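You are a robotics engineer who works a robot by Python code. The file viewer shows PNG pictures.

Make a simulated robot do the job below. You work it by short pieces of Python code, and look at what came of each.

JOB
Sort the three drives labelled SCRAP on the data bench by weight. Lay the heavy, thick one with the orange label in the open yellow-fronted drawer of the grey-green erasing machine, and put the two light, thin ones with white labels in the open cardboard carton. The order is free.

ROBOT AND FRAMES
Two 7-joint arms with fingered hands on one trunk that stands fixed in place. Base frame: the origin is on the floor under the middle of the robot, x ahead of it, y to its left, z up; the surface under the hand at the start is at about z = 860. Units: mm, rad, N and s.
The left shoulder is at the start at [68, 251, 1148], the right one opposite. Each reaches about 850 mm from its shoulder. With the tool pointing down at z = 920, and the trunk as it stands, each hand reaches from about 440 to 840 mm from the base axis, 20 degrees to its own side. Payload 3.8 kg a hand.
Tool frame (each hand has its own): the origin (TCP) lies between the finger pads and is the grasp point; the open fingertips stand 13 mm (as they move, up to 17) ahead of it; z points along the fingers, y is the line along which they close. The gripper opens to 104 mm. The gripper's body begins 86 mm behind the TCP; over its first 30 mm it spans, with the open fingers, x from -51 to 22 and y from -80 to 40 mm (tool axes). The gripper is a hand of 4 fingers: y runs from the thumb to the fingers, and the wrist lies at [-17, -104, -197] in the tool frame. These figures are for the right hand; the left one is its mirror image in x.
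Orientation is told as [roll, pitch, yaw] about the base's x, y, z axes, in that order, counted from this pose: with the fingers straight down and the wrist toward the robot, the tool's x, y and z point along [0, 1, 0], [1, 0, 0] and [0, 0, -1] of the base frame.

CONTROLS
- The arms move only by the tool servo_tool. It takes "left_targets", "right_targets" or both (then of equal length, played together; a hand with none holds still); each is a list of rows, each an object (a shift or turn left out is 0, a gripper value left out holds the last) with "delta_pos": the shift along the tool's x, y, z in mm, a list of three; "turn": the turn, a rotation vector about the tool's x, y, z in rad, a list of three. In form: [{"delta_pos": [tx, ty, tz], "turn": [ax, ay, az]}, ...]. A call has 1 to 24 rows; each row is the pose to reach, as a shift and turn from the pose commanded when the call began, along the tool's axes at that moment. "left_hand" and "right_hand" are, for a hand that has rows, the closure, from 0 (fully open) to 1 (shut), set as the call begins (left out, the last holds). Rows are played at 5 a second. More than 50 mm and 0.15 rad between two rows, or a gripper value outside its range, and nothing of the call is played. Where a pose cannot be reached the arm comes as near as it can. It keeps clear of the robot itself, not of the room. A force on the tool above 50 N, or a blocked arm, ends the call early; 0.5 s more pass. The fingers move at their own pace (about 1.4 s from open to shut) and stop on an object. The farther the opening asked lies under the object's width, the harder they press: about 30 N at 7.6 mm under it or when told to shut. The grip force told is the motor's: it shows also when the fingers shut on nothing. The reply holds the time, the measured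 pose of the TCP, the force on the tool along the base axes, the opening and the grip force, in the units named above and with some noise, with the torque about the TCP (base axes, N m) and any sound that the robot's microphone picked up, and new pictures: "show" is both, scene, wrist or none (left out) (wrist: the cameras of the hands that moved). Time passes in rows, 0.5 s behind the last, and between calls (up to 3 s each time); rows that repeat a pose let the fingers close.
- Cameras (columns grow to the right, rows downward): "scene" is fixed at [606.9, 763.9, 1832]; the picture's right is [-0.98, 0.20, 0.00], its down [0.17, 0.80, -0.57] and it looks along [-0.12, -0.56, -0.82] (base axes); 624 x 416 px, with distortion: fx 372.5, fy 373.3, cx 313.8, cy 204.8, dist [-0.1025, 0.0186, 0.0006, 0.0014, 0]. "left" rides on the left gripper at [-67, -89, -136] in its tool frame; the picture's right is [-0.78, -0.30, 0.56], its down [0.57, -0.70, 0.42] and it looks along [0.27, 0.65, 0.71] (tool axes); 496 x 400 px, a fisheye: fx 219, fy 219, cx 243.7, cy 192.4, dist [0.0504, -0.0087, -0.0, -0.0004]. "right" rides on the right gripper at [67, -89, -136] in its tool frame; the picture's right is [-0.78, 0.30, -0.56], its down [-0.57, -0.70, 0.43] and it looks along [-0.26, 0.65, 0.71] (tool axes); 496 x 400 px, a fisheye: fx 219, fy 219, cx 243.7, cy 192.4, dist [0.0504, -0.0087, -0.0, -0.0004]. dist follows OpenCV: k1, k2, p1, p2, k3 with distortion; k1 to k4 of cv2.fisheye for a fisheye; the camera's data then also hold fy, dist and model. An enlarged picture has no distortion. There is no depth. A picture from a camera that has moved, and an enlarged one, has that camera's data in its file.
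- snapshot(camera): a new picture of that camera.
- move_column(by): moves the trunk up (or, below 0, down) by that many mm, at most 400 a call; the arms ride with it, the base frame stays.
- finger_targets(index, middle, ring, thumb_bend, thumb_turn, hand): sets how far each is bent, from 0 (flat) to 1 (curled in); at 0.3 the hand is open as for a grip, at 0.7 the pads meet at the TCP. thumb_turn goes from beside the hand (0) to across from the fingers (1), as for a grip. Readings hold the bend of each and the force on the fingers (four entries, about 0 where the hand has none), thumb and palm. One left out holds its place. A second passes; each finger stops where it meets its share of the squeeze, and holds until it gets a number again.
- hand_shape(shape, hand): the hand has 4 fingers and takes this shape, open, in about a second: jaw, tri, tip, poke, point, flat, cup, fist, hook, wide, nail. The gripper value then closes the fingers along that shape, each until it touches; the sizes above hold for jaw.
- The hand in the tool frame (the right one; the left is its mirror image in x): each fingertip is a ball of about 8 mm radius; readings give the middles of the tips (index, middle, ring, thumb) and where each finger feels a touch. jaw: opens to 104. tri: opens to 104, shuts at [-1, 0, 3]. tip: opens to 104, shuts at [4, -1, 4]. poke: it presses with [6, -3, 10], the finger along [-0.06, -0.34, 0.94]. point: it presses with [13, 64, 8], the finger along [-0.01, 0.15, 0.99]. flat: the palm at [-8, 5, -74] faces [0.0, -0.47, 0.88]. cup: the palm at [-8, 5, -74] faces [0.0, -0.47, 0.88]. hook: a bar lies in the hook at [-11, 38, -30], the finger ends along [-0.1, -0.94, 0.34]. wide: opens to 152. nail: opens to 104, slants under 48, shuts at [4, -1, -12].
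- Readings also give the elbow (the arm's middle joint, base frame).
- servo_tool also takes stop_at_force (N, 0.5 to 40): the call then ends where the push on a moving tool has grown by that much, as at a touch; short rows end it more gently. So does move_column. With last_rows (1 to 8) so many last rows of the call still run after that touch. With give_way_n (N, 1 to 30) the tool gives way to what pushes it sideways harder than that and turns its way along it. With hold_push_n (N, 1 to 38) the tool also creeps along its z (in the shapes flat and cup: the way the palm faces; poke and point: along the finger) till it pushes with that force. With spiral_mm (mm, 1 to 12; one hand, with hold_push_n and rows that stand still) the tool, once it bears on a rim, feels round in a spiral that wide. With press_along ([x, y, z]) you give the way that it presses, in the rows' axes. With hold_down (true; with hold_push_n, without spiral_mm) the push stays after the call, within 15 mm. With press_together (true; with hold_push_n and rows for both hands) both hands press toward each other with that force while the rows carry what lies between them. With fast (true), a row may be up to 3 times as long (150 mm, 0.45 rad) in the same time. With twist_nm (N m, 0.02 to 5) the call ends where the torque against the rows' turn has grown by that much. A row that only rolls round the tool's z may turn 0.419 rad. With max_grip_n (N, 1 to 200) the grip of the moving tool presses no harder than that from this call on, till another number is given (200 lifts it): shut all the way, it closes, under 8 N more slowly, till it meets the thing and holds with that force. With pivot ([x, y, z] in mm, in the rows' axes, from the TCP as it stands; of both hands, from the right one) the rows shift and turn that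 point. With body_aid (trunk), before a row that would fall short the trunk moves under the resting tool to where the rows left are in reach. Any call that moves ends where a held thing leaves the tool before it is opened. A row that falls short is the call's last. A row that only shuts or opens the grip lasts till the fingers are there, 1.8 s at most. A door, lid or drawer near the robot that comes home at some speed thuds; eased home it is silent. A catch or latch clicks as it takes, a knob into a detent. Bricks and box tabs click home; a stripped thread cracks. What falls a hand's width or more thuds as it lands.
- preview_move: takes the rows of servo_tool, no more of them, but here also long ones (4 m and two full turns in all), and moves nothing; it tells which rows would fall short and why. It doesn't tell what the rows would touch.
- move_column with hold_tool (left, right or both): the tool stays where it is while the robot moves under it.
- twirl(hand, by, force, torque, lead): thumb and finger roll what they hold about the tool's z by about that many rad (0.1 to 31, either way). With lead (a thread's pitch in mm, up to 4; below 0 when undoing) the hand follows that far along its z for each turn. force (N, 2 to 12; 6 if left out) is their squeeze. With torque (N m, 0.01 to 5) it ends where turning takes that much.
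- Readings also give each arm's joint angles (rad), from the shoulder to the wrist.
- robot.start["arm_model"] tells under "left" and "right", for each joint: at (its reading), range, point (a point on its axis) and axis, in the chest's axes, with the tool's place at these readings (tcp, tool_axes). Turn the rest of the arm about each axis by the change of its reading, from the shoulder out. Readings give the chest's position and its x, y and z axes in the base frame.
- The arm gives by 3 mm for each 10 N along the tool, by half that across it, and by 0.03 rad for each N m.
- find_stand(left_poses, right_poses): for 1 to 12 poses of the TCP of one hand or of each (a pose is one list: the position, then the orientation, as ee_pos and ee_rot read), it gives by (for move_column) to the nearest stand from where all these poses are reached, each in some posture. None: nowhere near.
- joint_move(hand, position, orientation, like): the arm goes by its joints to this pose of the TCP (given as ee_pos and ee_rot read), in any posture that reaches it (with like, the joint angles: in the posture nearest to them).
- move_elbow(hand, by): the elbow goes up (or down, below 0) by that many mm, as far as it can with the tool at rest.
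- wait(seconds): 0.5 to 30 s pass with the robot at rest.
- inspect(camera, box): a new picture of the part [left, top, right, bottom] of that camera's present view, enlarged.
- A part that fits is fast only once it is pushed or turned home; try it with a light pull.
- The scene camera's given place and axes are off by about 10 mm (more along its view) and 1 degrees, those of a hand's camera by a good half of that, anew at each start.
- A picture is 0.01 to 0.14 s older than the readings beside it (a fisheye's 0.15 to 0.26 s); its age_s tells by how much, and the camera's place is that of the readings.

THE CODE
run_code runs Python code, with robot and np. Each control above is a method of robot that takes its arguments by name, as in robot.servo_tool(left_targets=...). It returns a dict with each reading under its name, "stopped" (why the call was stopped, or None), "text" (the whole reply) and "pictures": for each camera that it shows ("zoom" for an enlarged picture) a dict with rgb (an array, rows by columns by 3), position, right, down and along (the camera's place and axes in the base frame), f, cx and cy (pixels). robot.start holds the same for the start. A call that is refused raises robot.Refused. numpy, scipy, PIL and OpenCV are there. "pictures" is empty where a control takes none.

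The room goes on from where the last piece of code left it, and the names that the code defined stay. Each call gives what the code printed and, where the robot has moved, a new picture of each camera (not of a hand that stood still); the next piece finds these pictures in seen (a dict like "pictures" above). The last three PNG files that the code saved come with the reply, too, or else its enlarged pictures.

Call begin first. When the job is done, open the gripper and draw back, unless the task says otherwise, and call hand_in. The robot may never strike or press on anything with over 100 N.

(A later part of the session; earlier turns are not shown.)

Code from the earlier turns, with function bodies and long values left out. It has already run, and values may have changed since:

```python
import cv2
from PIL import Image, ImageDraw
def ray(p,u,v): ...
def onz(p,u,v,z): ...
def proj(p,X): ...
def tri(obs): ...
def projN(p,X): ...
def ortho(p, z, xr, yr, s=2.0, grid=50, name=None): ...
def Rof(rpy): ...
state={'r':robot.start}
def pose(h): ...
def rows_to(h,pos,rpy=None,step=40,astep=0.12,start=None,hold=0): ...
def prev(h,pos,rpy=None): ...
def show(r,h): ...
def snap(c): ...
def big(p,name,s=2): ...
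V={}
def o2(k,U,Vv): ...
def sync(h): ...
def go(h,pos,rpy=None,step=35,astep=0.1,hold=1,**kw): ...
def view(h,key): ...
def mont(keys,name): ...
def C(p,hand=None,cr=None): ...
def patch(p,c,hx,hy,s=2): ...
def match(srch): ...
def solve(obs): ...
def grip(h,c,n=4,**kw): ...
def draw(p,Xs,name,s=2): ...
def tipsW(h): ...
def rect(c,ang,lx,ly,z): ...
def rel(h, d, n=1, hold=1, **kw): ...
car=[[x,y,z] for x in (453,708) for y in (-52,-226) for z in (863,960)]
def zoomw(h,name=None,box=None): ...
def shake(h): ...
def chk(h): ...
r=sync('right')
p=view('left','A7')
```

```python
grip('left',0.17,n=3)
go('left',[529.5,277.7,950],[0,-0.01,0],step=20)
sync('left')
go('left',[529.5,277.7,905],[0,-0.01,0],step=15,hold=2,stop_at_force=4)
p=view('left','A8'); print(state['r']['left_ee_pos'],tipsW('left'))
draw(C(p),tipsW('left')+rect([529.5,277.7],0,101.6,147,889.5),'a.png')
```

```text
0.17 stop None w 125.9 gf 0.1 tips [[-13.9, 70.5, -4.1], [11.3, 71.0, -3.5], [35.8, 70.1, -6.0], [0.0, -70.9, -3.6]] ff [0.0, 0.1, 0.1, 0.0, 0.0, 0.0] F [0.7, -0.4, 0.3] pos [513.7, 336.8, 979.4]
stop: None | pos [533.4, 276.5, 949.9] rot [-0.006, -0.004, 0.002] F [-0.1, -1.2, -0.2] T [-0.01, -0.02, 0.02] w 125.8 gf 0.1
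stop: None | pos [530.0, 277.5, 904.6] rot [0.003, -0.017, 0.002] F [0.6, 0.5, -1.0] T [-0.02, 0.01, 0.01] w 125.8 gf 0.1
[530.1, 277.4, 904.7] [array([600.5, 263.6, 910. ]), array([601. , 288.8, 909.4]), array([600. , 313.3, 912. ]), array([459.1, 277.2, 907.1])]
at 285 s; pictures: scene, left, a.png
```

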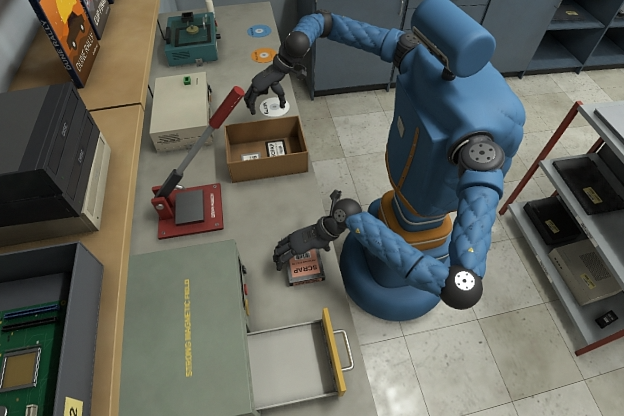

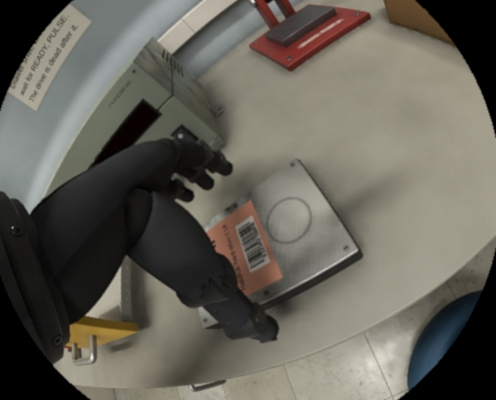

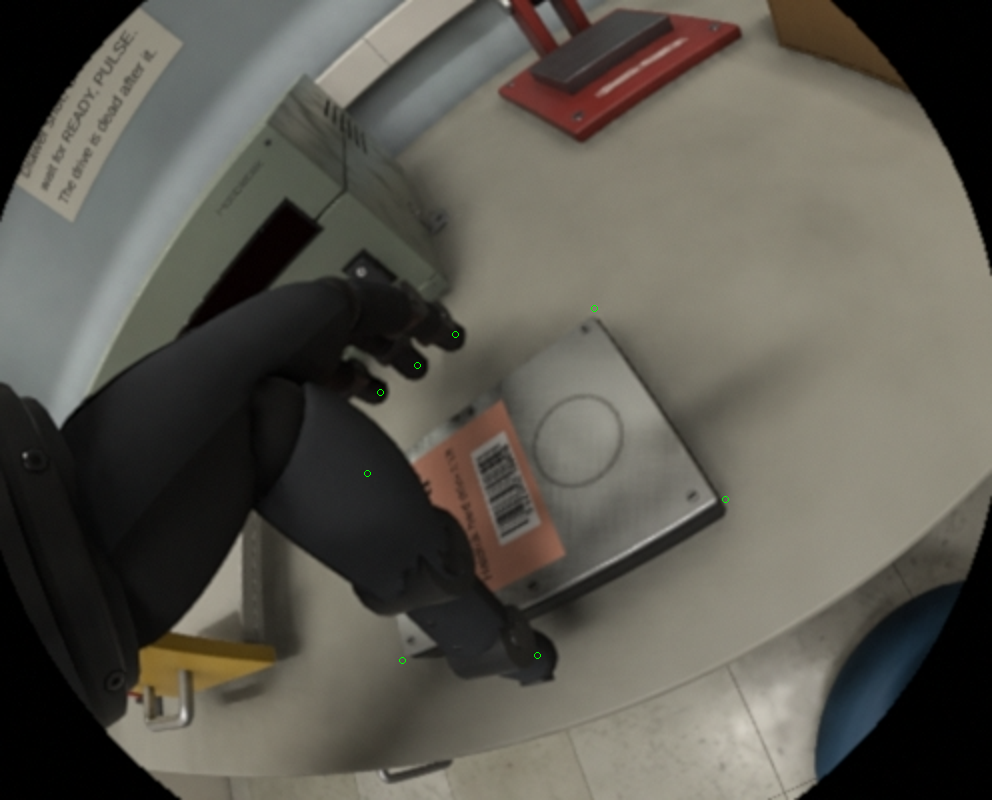

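```python
go('left',[529.3,277.7,875],None,step=8,hold=2,stop_at_force=4); chk('left')
r=grip('left',0.7,n=8,max_grip_n=30); print(r.get('left_touch'),tipsW('left'))
rel('left',[0,0,14],n=5,hold=2)
a=zoomw('left',box=[150,120,390,360])
shake('left'); print(state['r']['left_wrist_torque'],state['r']['left_ee_pos'],state['r']['left_ee_rot'])
b=zoomw('left',box=[150,120,390,360]); Image.fromarray(np.hstack([a,b])).save('a.png')
```

```text
stop: None | pos [530.0, 277.8, 873.5] rot [0.003, -0.017, 0.002] F [-0.1, 0.5, 0.3] T [0.02, -0.01, 0.01] w 125.8 gf 0.0
   w 125.8 ff [0.1, 0.0, 0.1, 0.0, 0.0, 0.0] touch None
0.7 stop None w 100.7 gf 29.7 tips [[-11.4, 59.7, 2.0], [11.1, 53.4, 3.7], [34.1, 53.1, -0.6], [0.4, -62.2, -0.9]] ff [27.0, 7.4, 4.8, 0.0, 41.3, 0.0] F [0.3, -0.2, 2.5] pos [529.5, 277.3, 875.8]
[[-11.9, 48.0, -9.8], [9.7, 48.3, 3.7], [33.7, 47.2, 0.4], [-1.0, -53.4, -11.0]] [array([589.3, 266.3, 874.5]), array([582.9, 288.7, 872.7]), array([582.4, 311.7, 876.9]), array([467.3, 277.3, 876. ])]
stop: None | pos [530.2, 278.4, 888.2] rot [-0.001, -0.017, 0.001] F [-0.6, 0.5, -4.6] T [-0.09, -0.1, -0.01] w 93.8 gf 30.3
   ff [18.1, 9.8, 6.1, 0.0, 33.7, 0.0] touch [[-11.6, 48.4, -2.4], [10.6, 49.2, 4.3], [34.2, 48.9, 0.2], [-1.4, -53.3, -9.7]] []
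stop: None | pos [527.3, 278.2, 890.0] rot [0.002, -0.023, 0.003] F [-2.4, 0.4, 1.3] T [0.02, -0.29, 0.03] w 94.0 gf 29.8
[-2.25, 0.34, 1.7] 94.0 [[-12.1, 54.5, 4.5], [10.8, 55.8, 3.1], [33.3, 53.1, 1.1], [-0.3, -58.6, 0.3]] [12.1, 11.5, 5.9, 0.1, 30.6, 0.0] [[-11.8, 50.5, 4.7], [10.8, 49.5, 4.1], [33.9, 48.9, 3.9], [-0.7, -50.7, -10.5]]
[0.07, -0.31, 0.02] [527.4, 278.2, 890.3] [0.002, -0.023, 0.003]
at 298 s; pictures: scene, left, a.png
```

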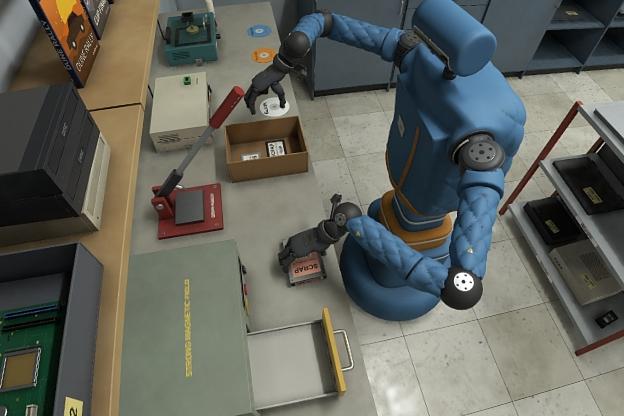

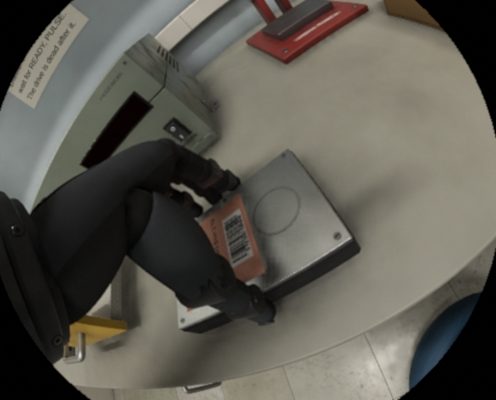

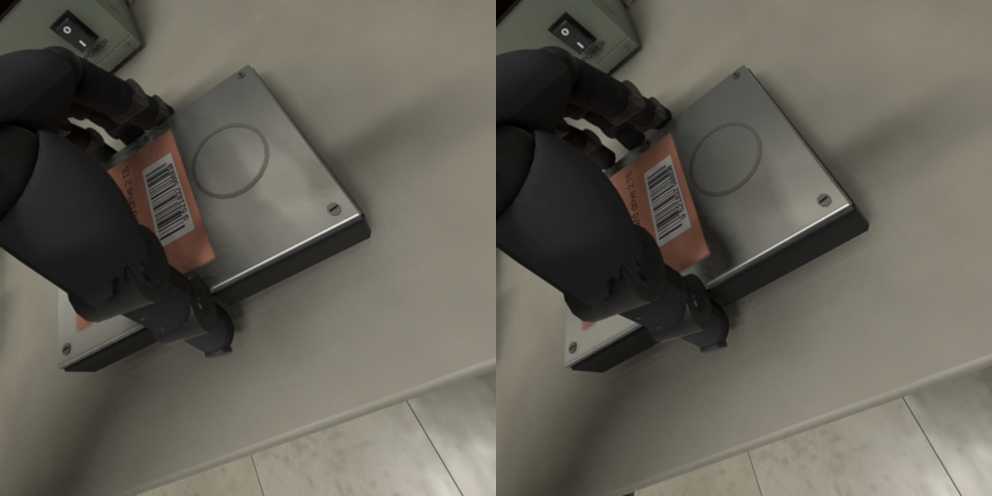

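```python
grip('left',0.7,n=3,max_grip_n=14)
r=rel('left',[0,0,-14],n=10,hold=1,stop_at_force=14)
grip('left',0.7,n=3,max_grip_n=4)
grip('left',0.2,n=6)
rel('left',[0,0,50],n=4,hold=1)
p=view('left','A9'); print(state['r']['left_ee_pos'],state['r']['left_ee_rot'])
ortho(C(p),889,(460,620),(180,380),s=3,grid=20,name='b.png')
z=robot.inspect(camera='scene',box=[260,205,360,295]); Image.fromarray(z['pictures']['zoom']['rgb']).save('a.png')
```

```text
0.7 stop None w 92.9 gf 14.0 tips [[-11.6, 55.5, 4.5], [10.8, 55.8, 3.1], [33.3, 53.1, 1.1], [-0.3, -58.6, 0.3]] ff [3.7, 6.9, 4.7, 0.0, 15.1, 0.0] F [-1.4, -0.3, 1.2] pos [527.7, 278.2, 889.9]
stop: None | pos [528.1, 275.3, 876.7] rot [0.002, -0.031, -0.003] F [-2.2, -0.7, 3.9] T [0.06, -0.38, -0.03] w 95.5 gf 13.5
   ff [2.8, 4.6, 3.8, 0.1, 13.1, 0.0] touch [[-13.5, 49.9, -7.1], [11.9, 48.7, 3.6], [33.7, 47.6, 0.0], [-0.6, -51.7, -10.5]] []
0.7 stop None w 103.5 gf 4.2 tips [[-11.5, 59.8, 2.0], [10.8, 55.8, 3.1], [33.5, 55.3, 1.3], [-0.1, -63.2, -0.1]] ff [0.6, 2.2, 1.2, 0.0, 5.1, 0.0] F [-1.4, -1.0, 3.4] pos [528.0, 275.2, 876.3]
0.2 stop None w 120.8 gf 0.1 tips [[-12.7, 68.0, -1.7], [11.1, 68.4, -1.1], [36.1, 68.5, -3.5], [-0.4, -68.7, -4.3]] ff [0.0, 0.0, 0.1, 0.0, 0.0, 0.1] F [1.3, -0.5, -1.3] pos [529.0, 276.2, 875.2]
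stop: None | pos [528.8, 275.6, 926.0] rot [0.002, -0.016, 0.001] F [-1.0, 0.2, 0.3] T [-0.02, 0.0, -0.02] w 120.8 gf 0.1
   ff [0.0, 0.0, 0.0, 0.0, 0.1, 0.0] touch None []
[528.9, 275.5, 925.6] [0.002, -0.016, 0.001]
at 307 s; pictures: scene, left, b.png, a.png
```

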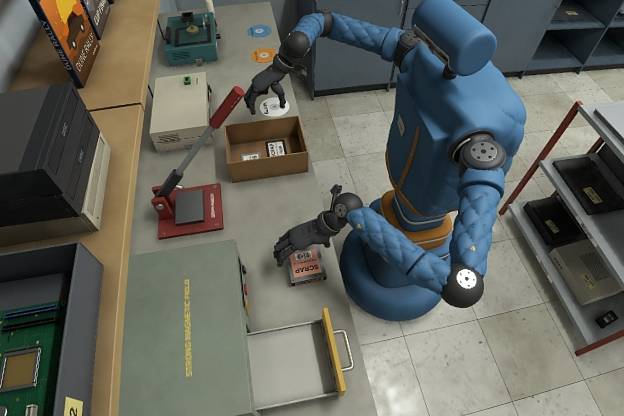

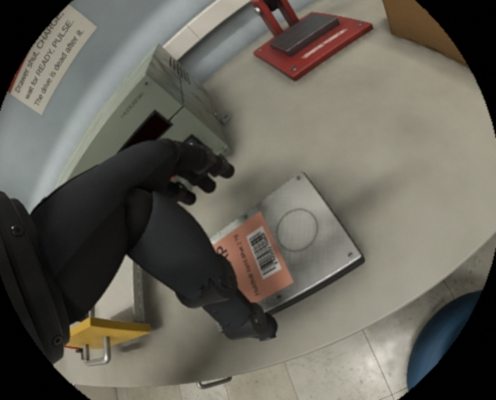

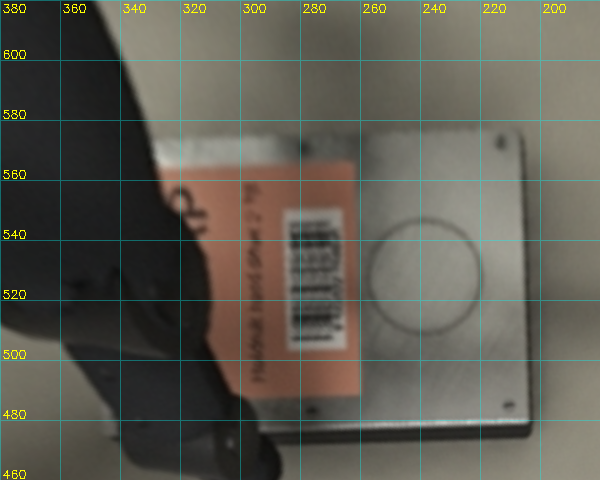

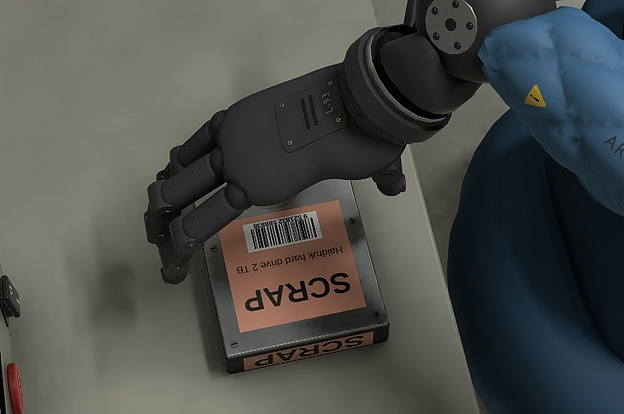

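```python
sync('left')
go('left',[527,277.3,905],[0,-0.025,0.03],step=12,hold=1,stop_at_force=4); chk('left')
r=sync('left'); print(r['left_ee_pos'],r['left_ee_rot'])
go('left',[527,277.3,883],None,step=8,hold=2,stop_at_force=4); chk('left')
r=grip('left',0.7,n=8,max_grip_n=25); print(r.get('left_touch'),tipsW('left'))
rel('left',[0,0,16],n=5,hold=2)
a=zoomw('left',box=[150,120,390,360])
for i in range(2):
    r=robot.wait(seconds=3); state['r']=r; print(r['left_mean force'],r['left_wrist_torque'],r['left_fingertips'],r['left_finger forces'],r.get('left_touch'))
b=zoomw('left',box=[150,120,390,360]); Image.fromarray(np.hstack([a,b])).save('a.png')
```

```text
stop: None | pos [527.2, 278.9, 904.7] rot [-0.002, -0.021, 0.023] F [0.7, 0.3, 0.4] T [-0.02, 0.0, 0.0] w 120.8 gf 0.0
   w 120.8 ff [0.1, 0.1, 0.1, 0.0, 0.1, 0.0] touch None
[527.2, 279.0, 905.0] [-0.002, -0.023, 0.025]
stop: None | pos [526.4, 277.2, 883.4] rot [-0.002, -0.023, 0.025] F [0.0, -0.1, 0.0] T [0.0, -0.01, 0.0] w 120.8 gf 0.2
   w 120.8 ff [0.1, 0.0, 0.0, 0.0, 0.0, 0.0] touch None
0.7 stop None w 96.5 gf 25.2 tips [[-12.9, 52.4, 4.1], [10.9, 52.7, 3.4], [33.7, 52.7, -0.3], [-0.4, -60.7, 0.8]] ff [15.7, 7.0, 3.3, 0.0, 27.0, 0.1] F [-1.2, -0.7, 1.8] pos [526.1, 277.1, 883.9]
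[[-12.0, 48.5, -0.4], [10.8, 47.0, 3.8], [34.0, 47.8, 0.6], [0.2, -53.6, -2.7]] [array([578.9, 265.6, 880.6]), array([578.5, 289.4, 881.3]), array([577.9, 312.2, 885. ]), array([465.5, 275.1, 882.2])]
stop: stopped in row 7 (left hand): the held thing left the tool; the commanded pose is now the measured one | pos [526.8, 278.0, 899.4] rot [0.002, -0.02, 0.034] F [-0.5, -0.4, 1.6] T [-0.02, 0.05, 0.04] w 44.0 gf 0.0
   ff [0.0, 0.0, 0.1, 0.0, 1.9, 0.0] touch [None, None, None, [-3.5, -35.2, 12.6]] []
[0.1, 0.25, 2.74] [0.01, 0.13, 0.0] [[-10.6, 30.2, 4.1], [11.7, 29.6, 4.7], [31.9, 31.1, 0.0], [0.7, -30.8, 3.1]] [0.1, 0.0, 0.0, 0.1, 3.3, 0.0] [None, None, None, [-3.5, -35.8, 13.5]]
[-0.19, -0.18, 3.01] [-0.03, 0.07, -0.03] [[-10.6, 30.2, 4.1], [11.7, 29.6, 4.7], [31.9, 31.1, 0.0], [0.3, -31.2, 2.8]] [0.0, 0.1, 0.0, 0.0, 1.9, 0.0] [None, None, None, [-4.9, -35.0, 12.4]]
at 322 s; pictures: scene, left, a.png
```

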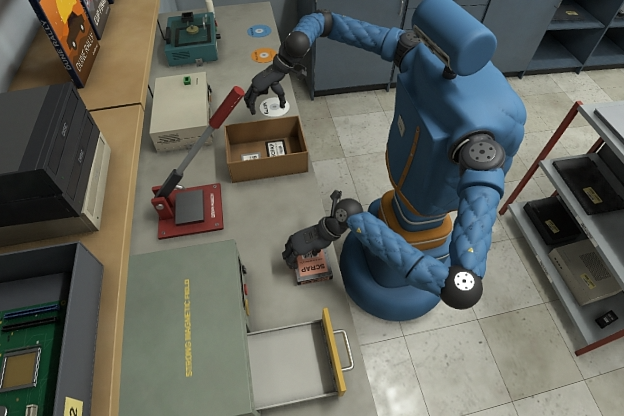

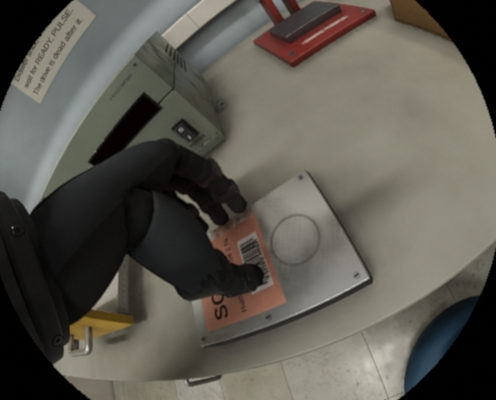

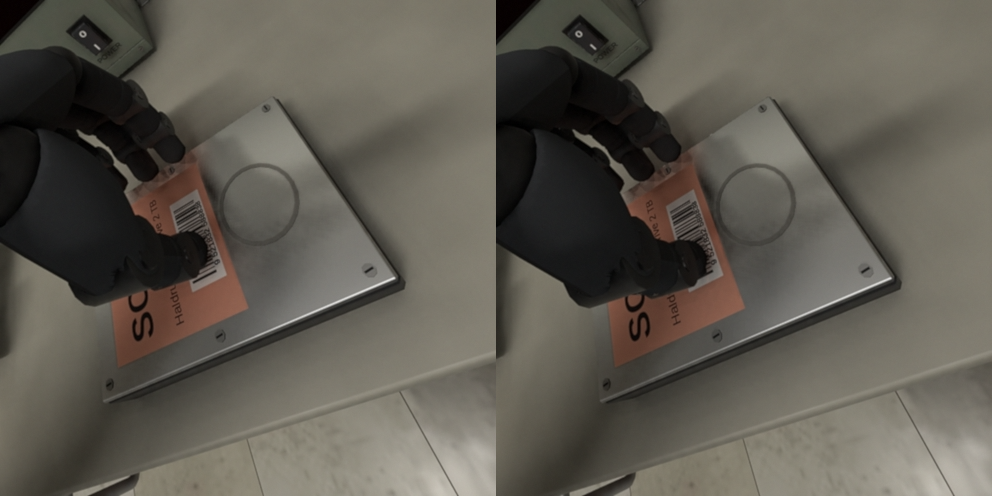

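```python
rel('left',[0,0,40],n=3,hold=0)
grip('left',0.335,n=5)
sync('left')
go('left',[510,330,1000],[0,0,0],step=25)
p=view('left','A10'); ortho(C(p),889.5,(430,610),(180,380),s=3,grid=20,name='b.png')
go('left',[470,290,985],[0,0,0],step=25)
sync('right')
go('right',[520,40,1030],[0,0,0.6],step=30)
go('right',[520,70,905],[0,0,1.45],step=25)
p=view('right','B22'); big(p,'a.png')
print(proj(C(p),pose('left')[0]))
```

```text
stop: stopped in row 2 (left hand): the held thing left the tool; the commanded pose is now the measured one | pos [526.2, 277.6, 899.7] rot [0.001, -0.019, 0.032] F [0.5, -0.3, -0.3] T [-0.01, 0.0, -0.03] w 45.5 gf 0.0
   ff [0.0, 0.0, 0.1, 0.0, 0.0, 0.1] touch None []
0.335 stop None w 94.7 gf 0.0 tips [[-12.5, 58.0, 3.1], [10.5, 57.5, 4.9], [34.5, 57.9, -0.5], [0.1, -58.3, 1.6]] ff [0.1, 0.0, 0.0, 0.0, 0.0, 0.0] F [-0.4, -0.6, -0.7] pos [526.0, 278.1, 899.5]
stop: None | pos [510.6, 328.1, 1000.7] rot [0.001, -0.001, -0.001] F [-0.6, 0.0, 0.2] T [0.02, 0.02, -0.02] w 94.8 gf 0.0
stop: None | pos [469.7, 288.2, 987.6] rot [0.003, -0.003, 0.0] F [-0.4, 0.9, 0.6] T [0.02, 0.01, -0.02] w 94.8 gf 0.0
stop: None | pos [518.2, 40.4, 1030.2] rot [0.0, 0.004, 0.605] F [-0.1, -0.4, -0.9] T [-0.01, 0.0, -0.01] w 76.2 gf 0.0
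stop: None | pos [520.2, 70.7, 903.9] rot [0.001, 0.001, 1.452] F [0.1, 0.4, 0.1] T [-0.02, -0.01, 0.0] w 76.2 gf 0.0
[276.2  33.9]
at 340 s; pictures: scene, right, left, b.png, a.png
```

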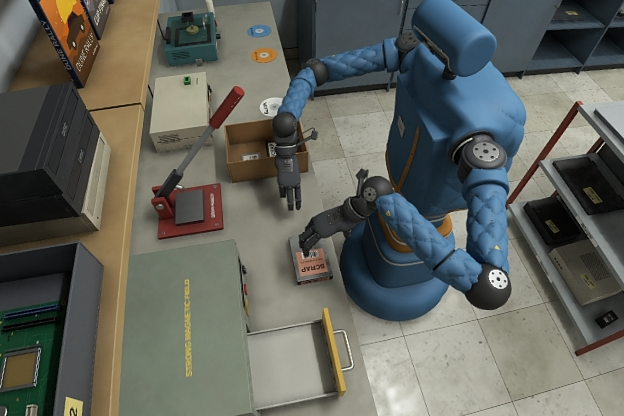

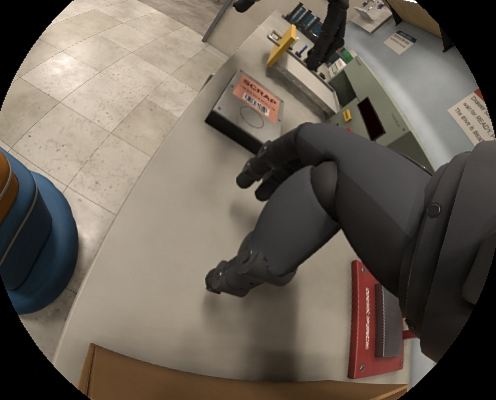

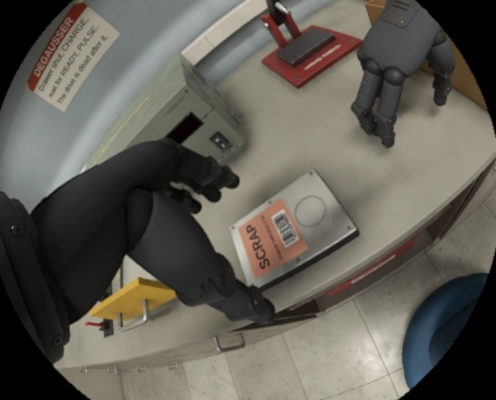

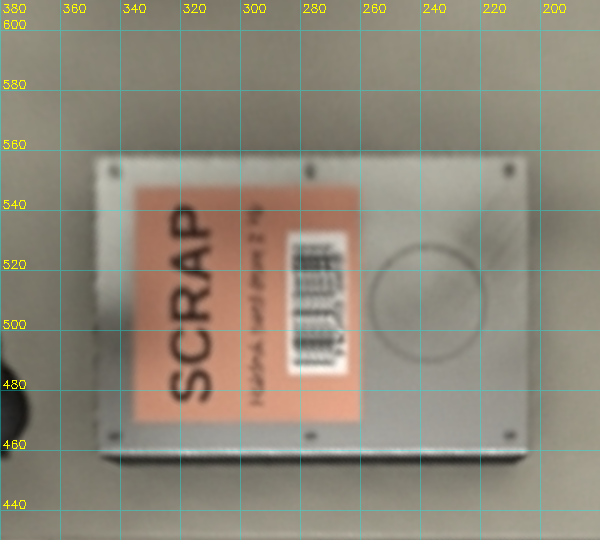

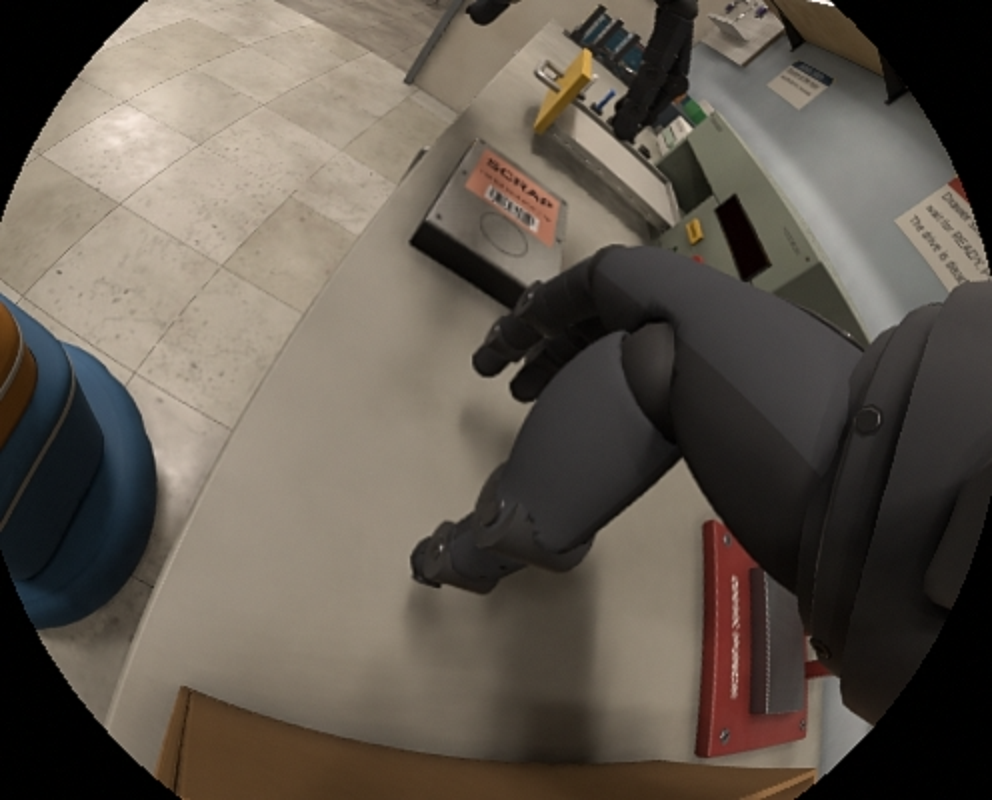

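```python
go('left',[510,300,925],[0,0,0],step=20)
go('right',[560,60,905],[0,-0.2,1.57],step=20)
p=view('right','B23')
c=proj(C(p),pose('left')[0]+[0,0,30]); print(c)
box=[int(c[0]-75),max(0,int(c[1]-75)),int(c[0]+75),max(0,int(c[1]-75))+150]
z=dict(robot.inspect(camera='right',box=box)['pictures']['zoom']); z['hand']='right'
print({k:v for k,v in z.items() if k!='rgb'})
def side(p,y,xr,zr,s=4,name=None,gam=0.55):
    xs=np.arange(xr[0],xr[1],1/s); zs=np.arange(zr[1],zr[0],-1/s)
    ZZ,XX=np.meshgrid(zs,xs,indexing='ij')
    u,v=projN(p,np.stack([XX,np.full_like(XX,y),ZZ],-1))
    im=cv2.remap(np.ascontiguousarray(p['rgb']),u.astype(np.float32),v.astype(np.float32),cv2.INTER_CUBIC)
    im=(255*(im/255.)**gam).astype(np.uint8)
    for x in range(int(np.ceil(xr[0]/20)*20),int(xr[1]),20):
        cc=int((x-xr[0])*s); cv2.line(im,(cc,0),(cc,im.shape[0]),(0,200,200),1); cv2.putText(im,str(x),(cc+2,12),0,0.4,(255,255,0),1)
    for zz in range(int(np.ceil(zr[0]/20)*20),int(zr[1]),20):
        rr=int((zr[1]-zz)*s); cv2.line(im,(0,rr),(im.shape[1],rr),(0,200,200),1); cv2.putText(im,str(zz),(2,rr-2),0,0.4,(255,255,0),1)
    if name: Image.fromarray(im).save(name)
    return im
side(z,295,(410,610),(890,1040),s=5,name='a.png')
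Image.fromarray((255*(z['rgb']/255.)**0.55).astype(np.uint8)).resize((900,900),Image.BICUBIC).save('b.png')
print(tipsW('left'))
```

```text
stop: None | pos [510.5, 298.6, 925.9] rot [0.001, -0.001, -0.001] F [-0.4, 0.2, 1.0] T [-0.01, -0.02, 0.0] w 94.8 gf 0.0
stop: None | pos [560.8, 61.8, 905.5] rot [-0.001, -0.208, 1.573] F [0.0, -0.5, -0.8] T [0.02, 0.03, -0.02] w 76.2 gf 0.1
[262.9  81.5]
{'position': array([ 492.8,  -53.8, 1020.3]), 'right': array([0.8, 0.2, 0.6]), 'down': array([ 0.6, -0.6, -0.6]), 'along': array([ 0.3,  0.8, -0.6]), 'f': 494.3, 'cx': 186.7, 'cy': 578.7, 'age_s': 0.209, 'hand': 'right'}
[array([568.6, 286.2, 922.9]), array([568.1, 309.2, 921.2]), array([568.5, 333.2, 926.6]), array([452.3, 299. , 924.3])]
at 345 s; pictures: scene, right, left, a.png, b.png
```

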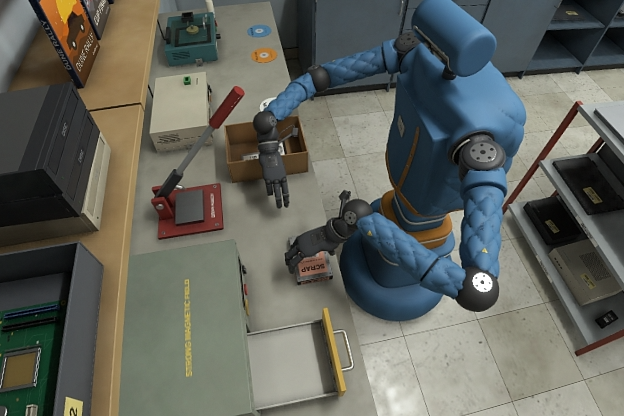

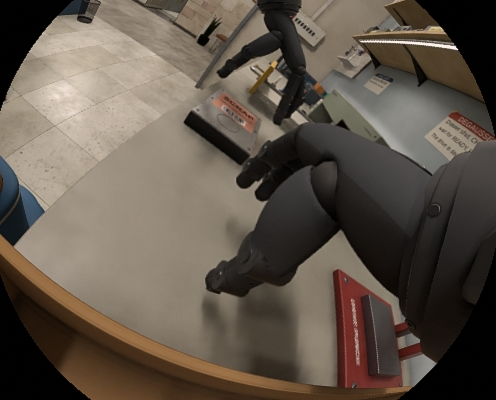

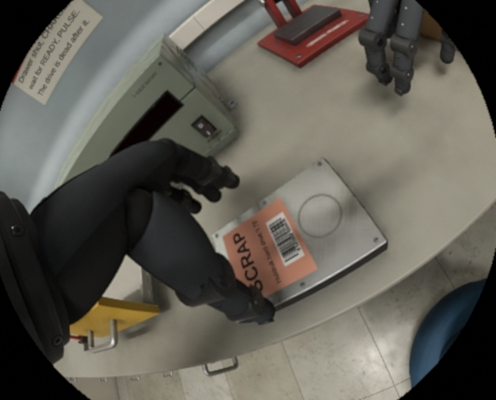

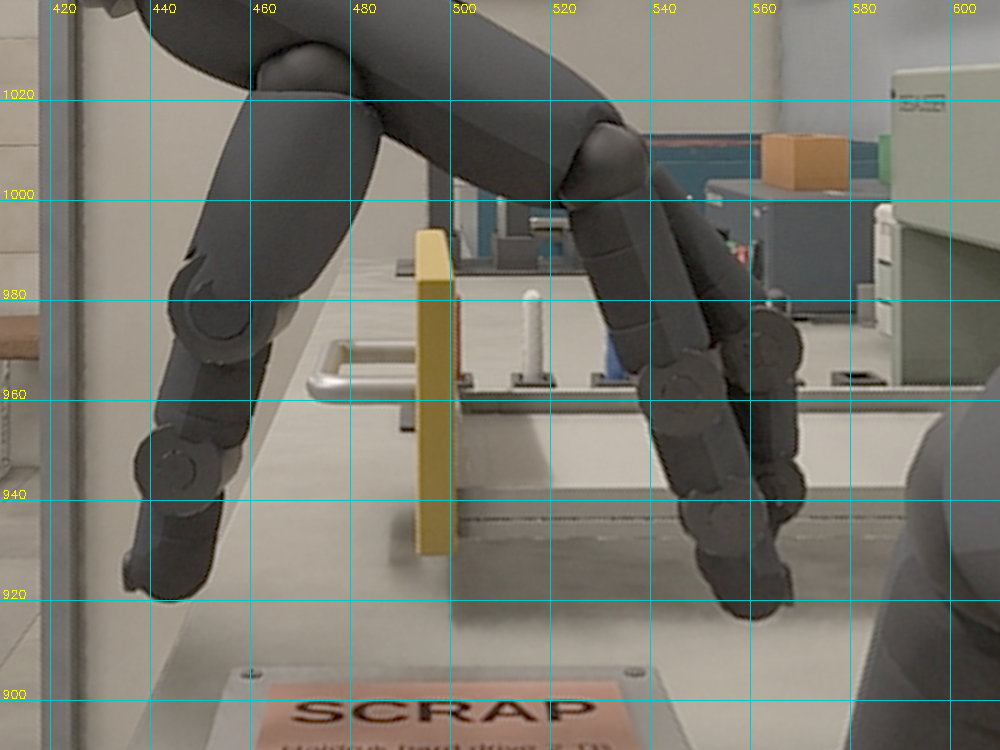

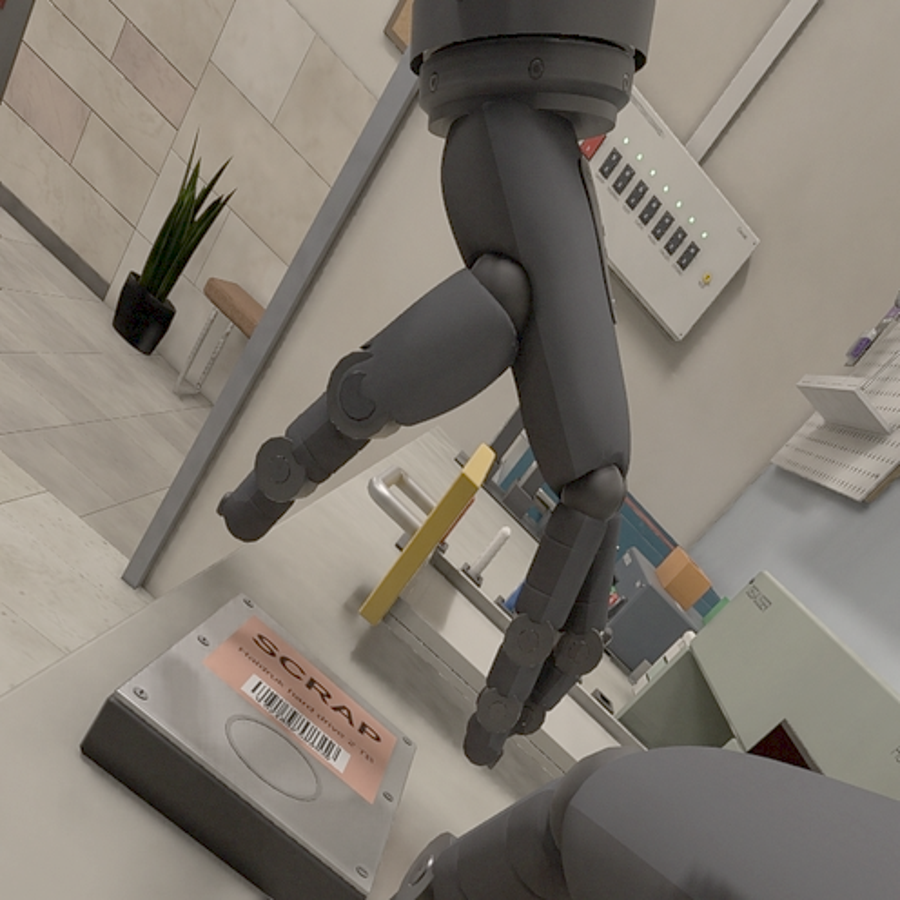

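```python
def ft(h='left',**kw):
    r=robot.finger_targets(hand=h,**kw); state['r']=r
    print(kw,'stop',r['stopped'],'\n   bend',r[h+'_bend'],'tips',r[h+'_fingertips'],'ff',r[h+'_finger forces'],'gf',r[h+'_finger_force'],'F',r[h+'_ft_force'],'touch',r.get(h+'_touch')); return r
def sideview():
    robot.wait(seconds=0.5)
    z=dict(robot.inspect(camera='right',box=box)['pictures']['zoom']); return side(z,305,(420,600),(900,1020),s=3.5)
ims=[]
ft(index=0.15,middle=0.22,ring=0.22,thumb_bend=0.2,thumb_turn=1.0); ims.append(sideview())
ft(thumb_bend=0.1); ims.append(sideview())
ft(index=0.15,middle=0.31,ring=0.33,thumb_bend=0.31); ims.append(sideview())
ft(middle=0.36,ring=0.38,thumb_bend=0.25); ims.append(sideview())
Image.fromarray(np.vstack([np.hstack(ims[:2]),np.hstack(ims[2:])])).save('a.png')
```

```text
{'index': 0.15, 'middle': 0.22, 'ring': 0.22, 'thumb_bend': 0.2, 'thumb_turn': 1.0} stop None 
   bend [0.19, 0.22, 0.22, 0.21, 0.97] tips [[-14.4, 72.6, -4.0], [10.9, 73.5, 1.3], [35.6, 71.0, -3.8], [-1.9, -68.0, -1.6]] ff [0.0, 0.1, 0.0, 0.0, 0.0, 0.0] gf 0.0 F [-0.2, 0.4, 0.0] touch None
{'thumb_bend': 0.1} stop None 
   bend [0.16, 0.22, 0.22, 0.1, 0.96] tips [[-14.2, 79.5, -8.5], [10.9, 73.5, 1.3], [35.6, 71.0, -3.8], [-2.7, -73.6, -4.7]] ff [0.0, 0.0, 0.1, 0.1, 0.0, 0.1] gf 0.0 F [1.4, -0.3, 0.2] touch None
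{'index': 0.15, 'middle': 0.31, 'ring': 0.33, 'thumb_bend': 0.31} stop None 
   bend [0.14, 0.31, 0.33, 0.35, 0.97] tips [[-15.1, 78.8, -7.8], [10.8, 58.2, 3.6], [34.3, 56.1, 0.4], [-1.2, -59.0, 1.5]] ff [0.0, 0.0, 0.0, 0.0, 0.0, 0.0] gf 0.1 F [-0.4, 0.3, 0.0] touch None
{'middle': 0.36, 'ring': 0.38, 'thumb_bend': 0.25} stop None 
   bend [0.14, 0.36, 0.38, 0.37, 0.97] tips [[-15.1, 78.8, -7.8], [11.6, 51.9, 4.4], [33.9, 49.5, 0.1], [-0.7, -64.4, -0.3]] ff [0.0, 0.0, 0.0, 0.0, 0.0, 0.0] gf 0.0 F [0.1, 0.1, 0.5] touch None
at 354 s; pictures: scene, left, a.png
```

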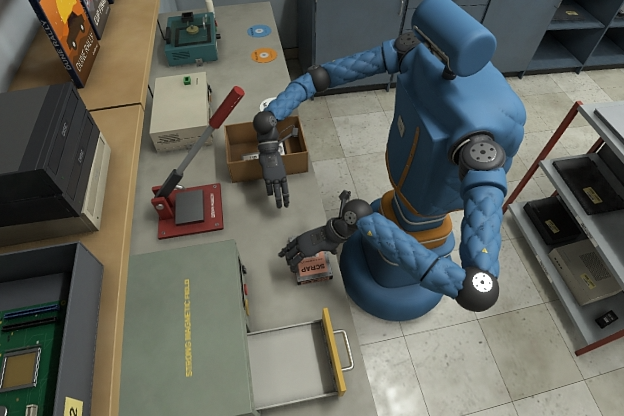

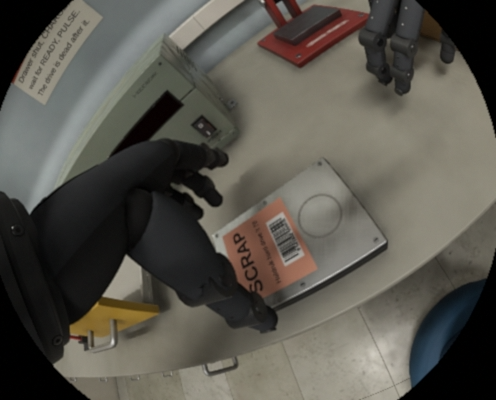

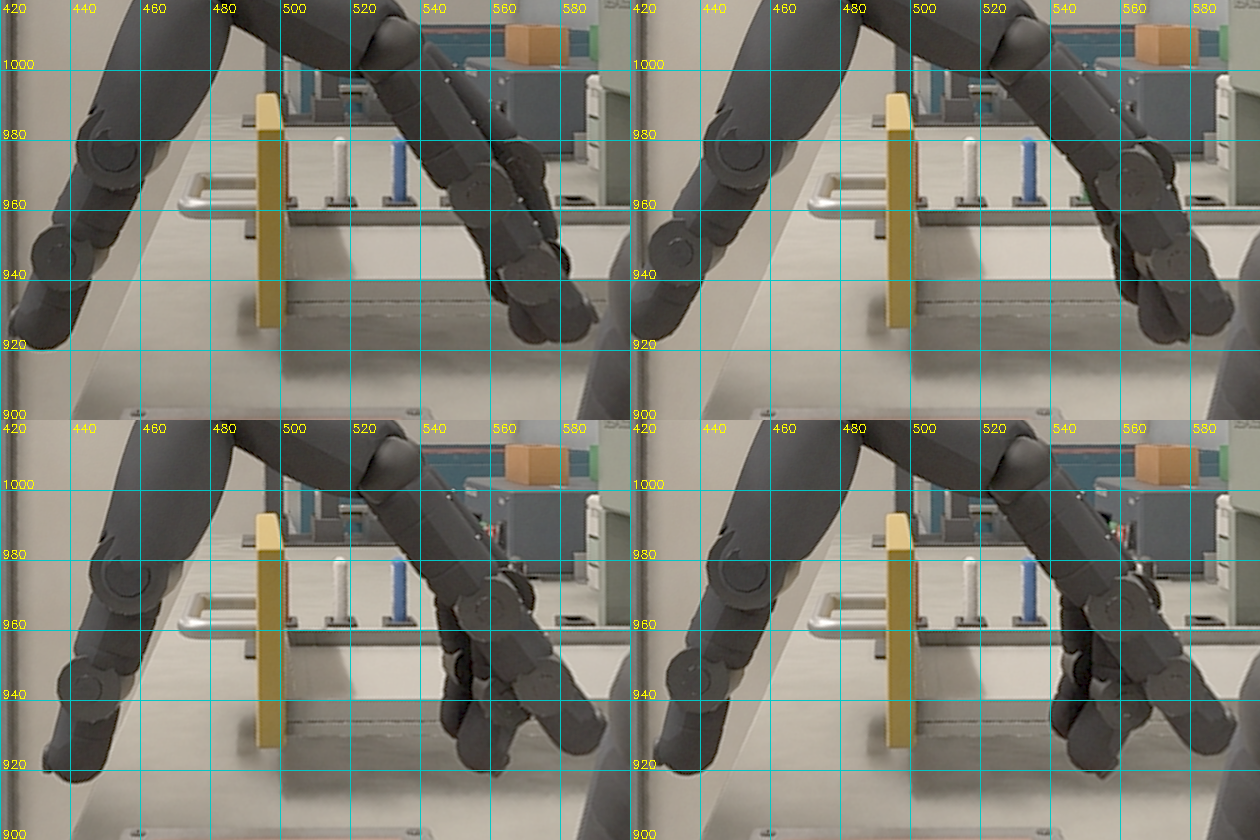

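```python
go('right',[545,80,990],[0,0,1.3],step=20,stop_at_force=6)
go('right',[520,20,1040],[0,0,0.5],step=30)
go('right',[520,-170,1060],[0,0,0],step=30)
ft(index=0.14,middle=0.22,ring=0.25,thumb_bend=0.18,thumb_turn=0.98)
HR=[-0.06,-0.035,-0.17]
Rh=Rof(HR); cen=np.array([508.5,276.3]); T=cen-10*Rh[:2,0]; print(T)
sync('left')
go('left',[T[0],T[1],908],HR,step=12,stop_at_force=4); chk('left')
p=view('left','A11'); print(state['r']['left_ee_pos'],state['r']['left_ee_rot'],tipsW('left'))
draw(C(p),tipsW('left')+rect(cen,0,101.6,147,888),'a.png')
```

```text
stop: None | pos [546.3, 78.7, 990.2] rot [-0.002, 0.0, 1.298] F [0.0, 0.4, -0.1] T [-0.03, -0.03, 0.02] w 76.2 gf 0.0
stop: None | pos [518.7, 19.1, 1039.4] rot [0.003, -0.004, 0.502] F [0.3, -0.3, 0.2] T [0.0, 0.01, 0.04] w 76.2 gf 0.0
stop: None | pos [518.7, -171.2, 1059.8] rot [0.002, 0.005, -0.004] F [0.0, -0.5, 0.3] T [0.02, 0.01, -0.06] w 76.2 gf 0.0
{'index': 0.14, 'middle': 0.22, 'ring': 0.25, 'thumb_bend': 0.18, 'thumb_turn': 0.98} stop None 
   bend [0.13, 0.22, 0.25, 0.22, 0.95] tips [[-15.7, 80.7, -9.0], [10.3, 72.9, 1.1], [35.5, 66.3, -2.1], [-3.0, -70.3, -3.4]] ff [0.0, 0.0, 0.0, 0.0, 0.0, 0.0] gf 0.0 F [-0.2, -0.1, 0.6] touch None
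[506.8 266.5]
stop: None | pos [504.8, 266.3, 906.8] rot [-0.063, -0.034, -0.17] F [-0.2, 0.4, -0.2] T [-0.01, 0.01, 0.0] w 136.0 gf 0.1
   w 136.0 ff [0.0, 0.0, 0.1, 0.0, 0.1, 0.1] touch None
[505.0, 266.6, 907.0] [-0.062, -0.034, -0.168] [array([581.5, 238.3, 920.3]), array([578.6, 264.5, 907.7]), array([576.3, 290.6, 909.2]), array([435.1, 275.6, 908.2])]
at 366 s; pictures: scene, right, left, a.png
```

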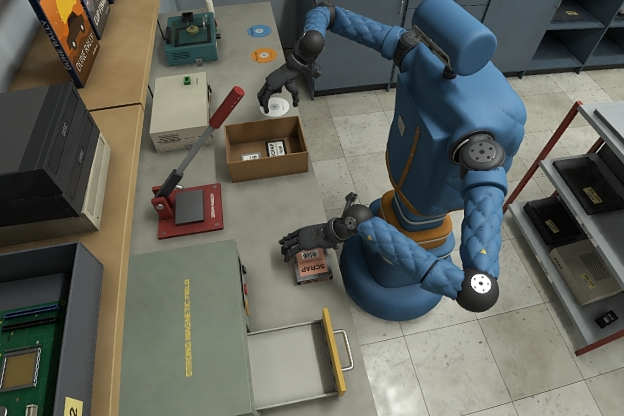

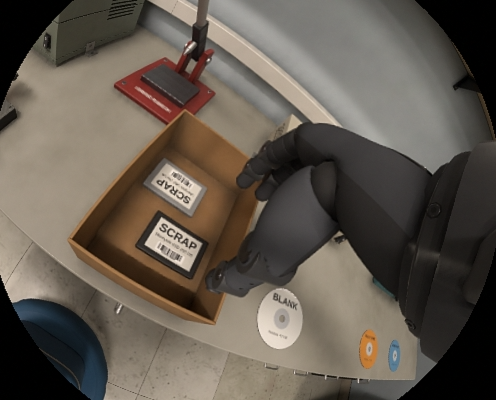

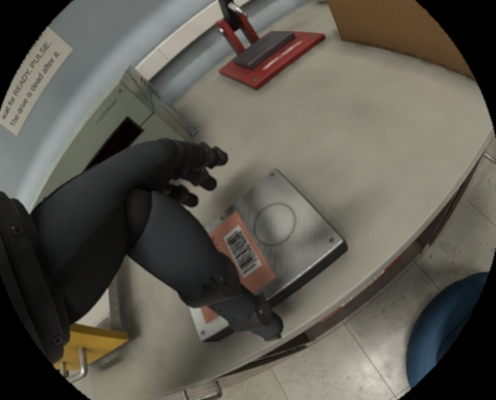

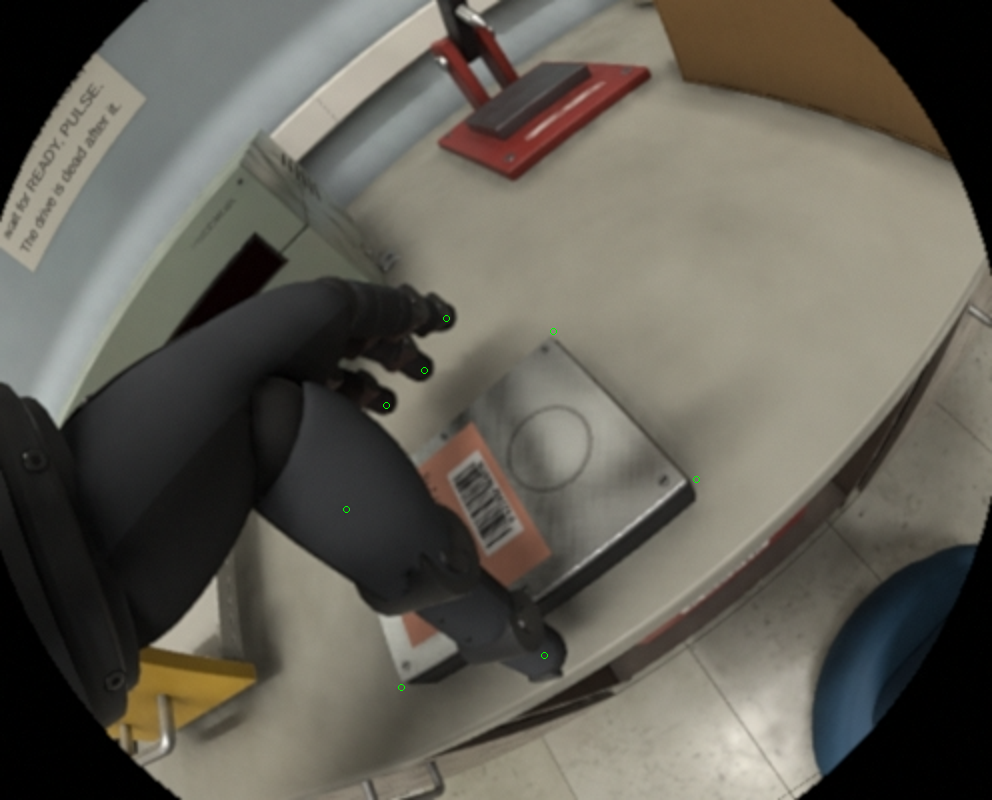

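```python
sync('left')
go('left',[506,266.5,878.5],HR,step=8,hold=2,stop_at_force=4,max_grip_n=30); chk('left')
ft(middle=0.27,ring=0.30,thumb_bend=0.25,thumb_turn=1.0)
ft(middle=0.45,ring=0.47,thumb_bend=0.45)
r=robot.wait(seconds=1); state['r']=r; print(r['left_finger forces'],r.get('left_touch'),r['left_mean force'],tipsW('left'))
```

```text
stop: None | pos [506.9, 267.0, 879.7] rot [-0.064, -0.035, -0.171] F [0.3, 0.1, 0.6] T [0.03, 0.01, 0.02] w 136.3 gf 0.0
   w 136.3 ff [0.1, 0.0, 0.1, 0.1, 0.0, 0.0] touch None
{'middle': 0.27, 'ring': 0.3, 'thumb_bend': 0.25, 'thumb_turn': 1.0} stop None 
   bend [0.13, 0.27, 0.3, 0.22, 0.97] tips [[-15.7, 80.6, -9.6], [10.4, 65.5, 2.9], [34.9, 59.0, 0.1], [-0.4, -64.3, 0.3]] ff [0.0, 0.0, 0.0, 0.0, 0.0, 0.0] gf 0.0 F [0.1, -0.6, 0.1] touch None
{'middle': 0.45, 'ring': 0.47, 'thumb_bend': 0.45} stop None 
   bend [0.13, 0.35, 0.38, 0.4, 0.99] tips [[-15.7, 80.6, -9.6], [11.3, 53.2, 5.3], [33.8, 47.9, 1.5], [1.6, -60.7, -0.3]] ff [0.0, 7.4, 8.1, 0.1, 15.4, 0.0] gf 15.3 F [0.1, -1.3, 0.0] touch [None, [9.8, 47.3, 5.0], [33.5, 44.1, 1.4], [2.7, -53.8, -3.0]]
[0.0, 6.9, 7.9, 0.0, 15.3, 0.1] [None, [10.2, 47.8, 5.5], [33.6, 43.5, 0.6], [4.2, -53.7, -4.6]] [-0.3, -0.44, -0.09] [array([583.4, 238.8, 893.7]), array([561.5, 269. , 876. ]), array([560. , 292.2, 878.2]), array([448.9, 281.3, 877.3])]
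at 372 s; pictures: scene, left
```

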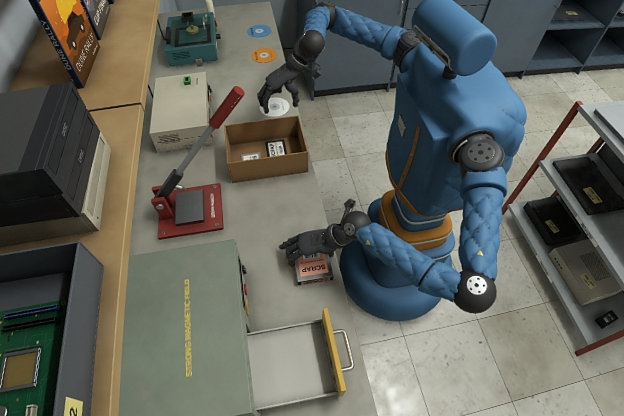

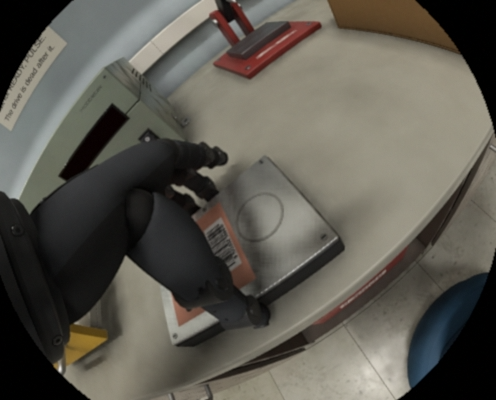

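```python
rel('left',[0,0,0],n=1,hold=0,max_grip_n=56)
ft(middle=0.52,ring=0.54,thumb_bend=0.52)
r=robot.wait(seconds=1); state['r']=r; print(r['left_finger forces'],r.get('left_touch'),r['left_mean force'],tipsW('left'))
```

```text
stop: None | pos [507.3, 267.2, 879.9] rot [-0.061, -0.044, -0.174] F [0.5, 0.3, -0.6] T [0.0, -0.3, -0.05] w 126.6 gf 12.1
   ff [0.0, 6.6, 6.0, 0.0, 12.2, 0.1] touch [None, [10.9, 47.4, 5.1], [33.3, 42.8, 1.2], [-1.4, -53.8, -4.8]] []
{'middle': 0.52, 'ring': 0.54, 'thumb_bend': 0.52} stop None 
   bend [0.13, 0.34, 0.37, 0.37, 1.0] tips [[-15.7, 80.6, -9.6], [10.7, 54.9, 5.5], [33.4, 51.2, 0.5], [2.7, -58.9, 0.5]] ff [0.1, 11.4, 11.4, 0.0, 24.7, 0.0] gf 23.9 F [-2.4, -0.3, -0.8] touch [None, [10.6, 48.4, 5.0], [32.8, 45.8, 1.1], [2.0, -52.2, -8.2]]
[0.1, 11.8, 11.9, 0.0, 25.8, 0.0] [None, [9.8, 50.0, 4.4], [32.6, 46.9, -0.2], [3.0, -51.8, -9.0]] [-1.75, 0.25, 0.24] [array([583.1, 238.8, 893.5]), array([563.1, 268. , 876.7]), array([562.8, 291.3, 879.2]), array([450.1, 280.2, 875.9])]
at 374 s; pictures: scene
```

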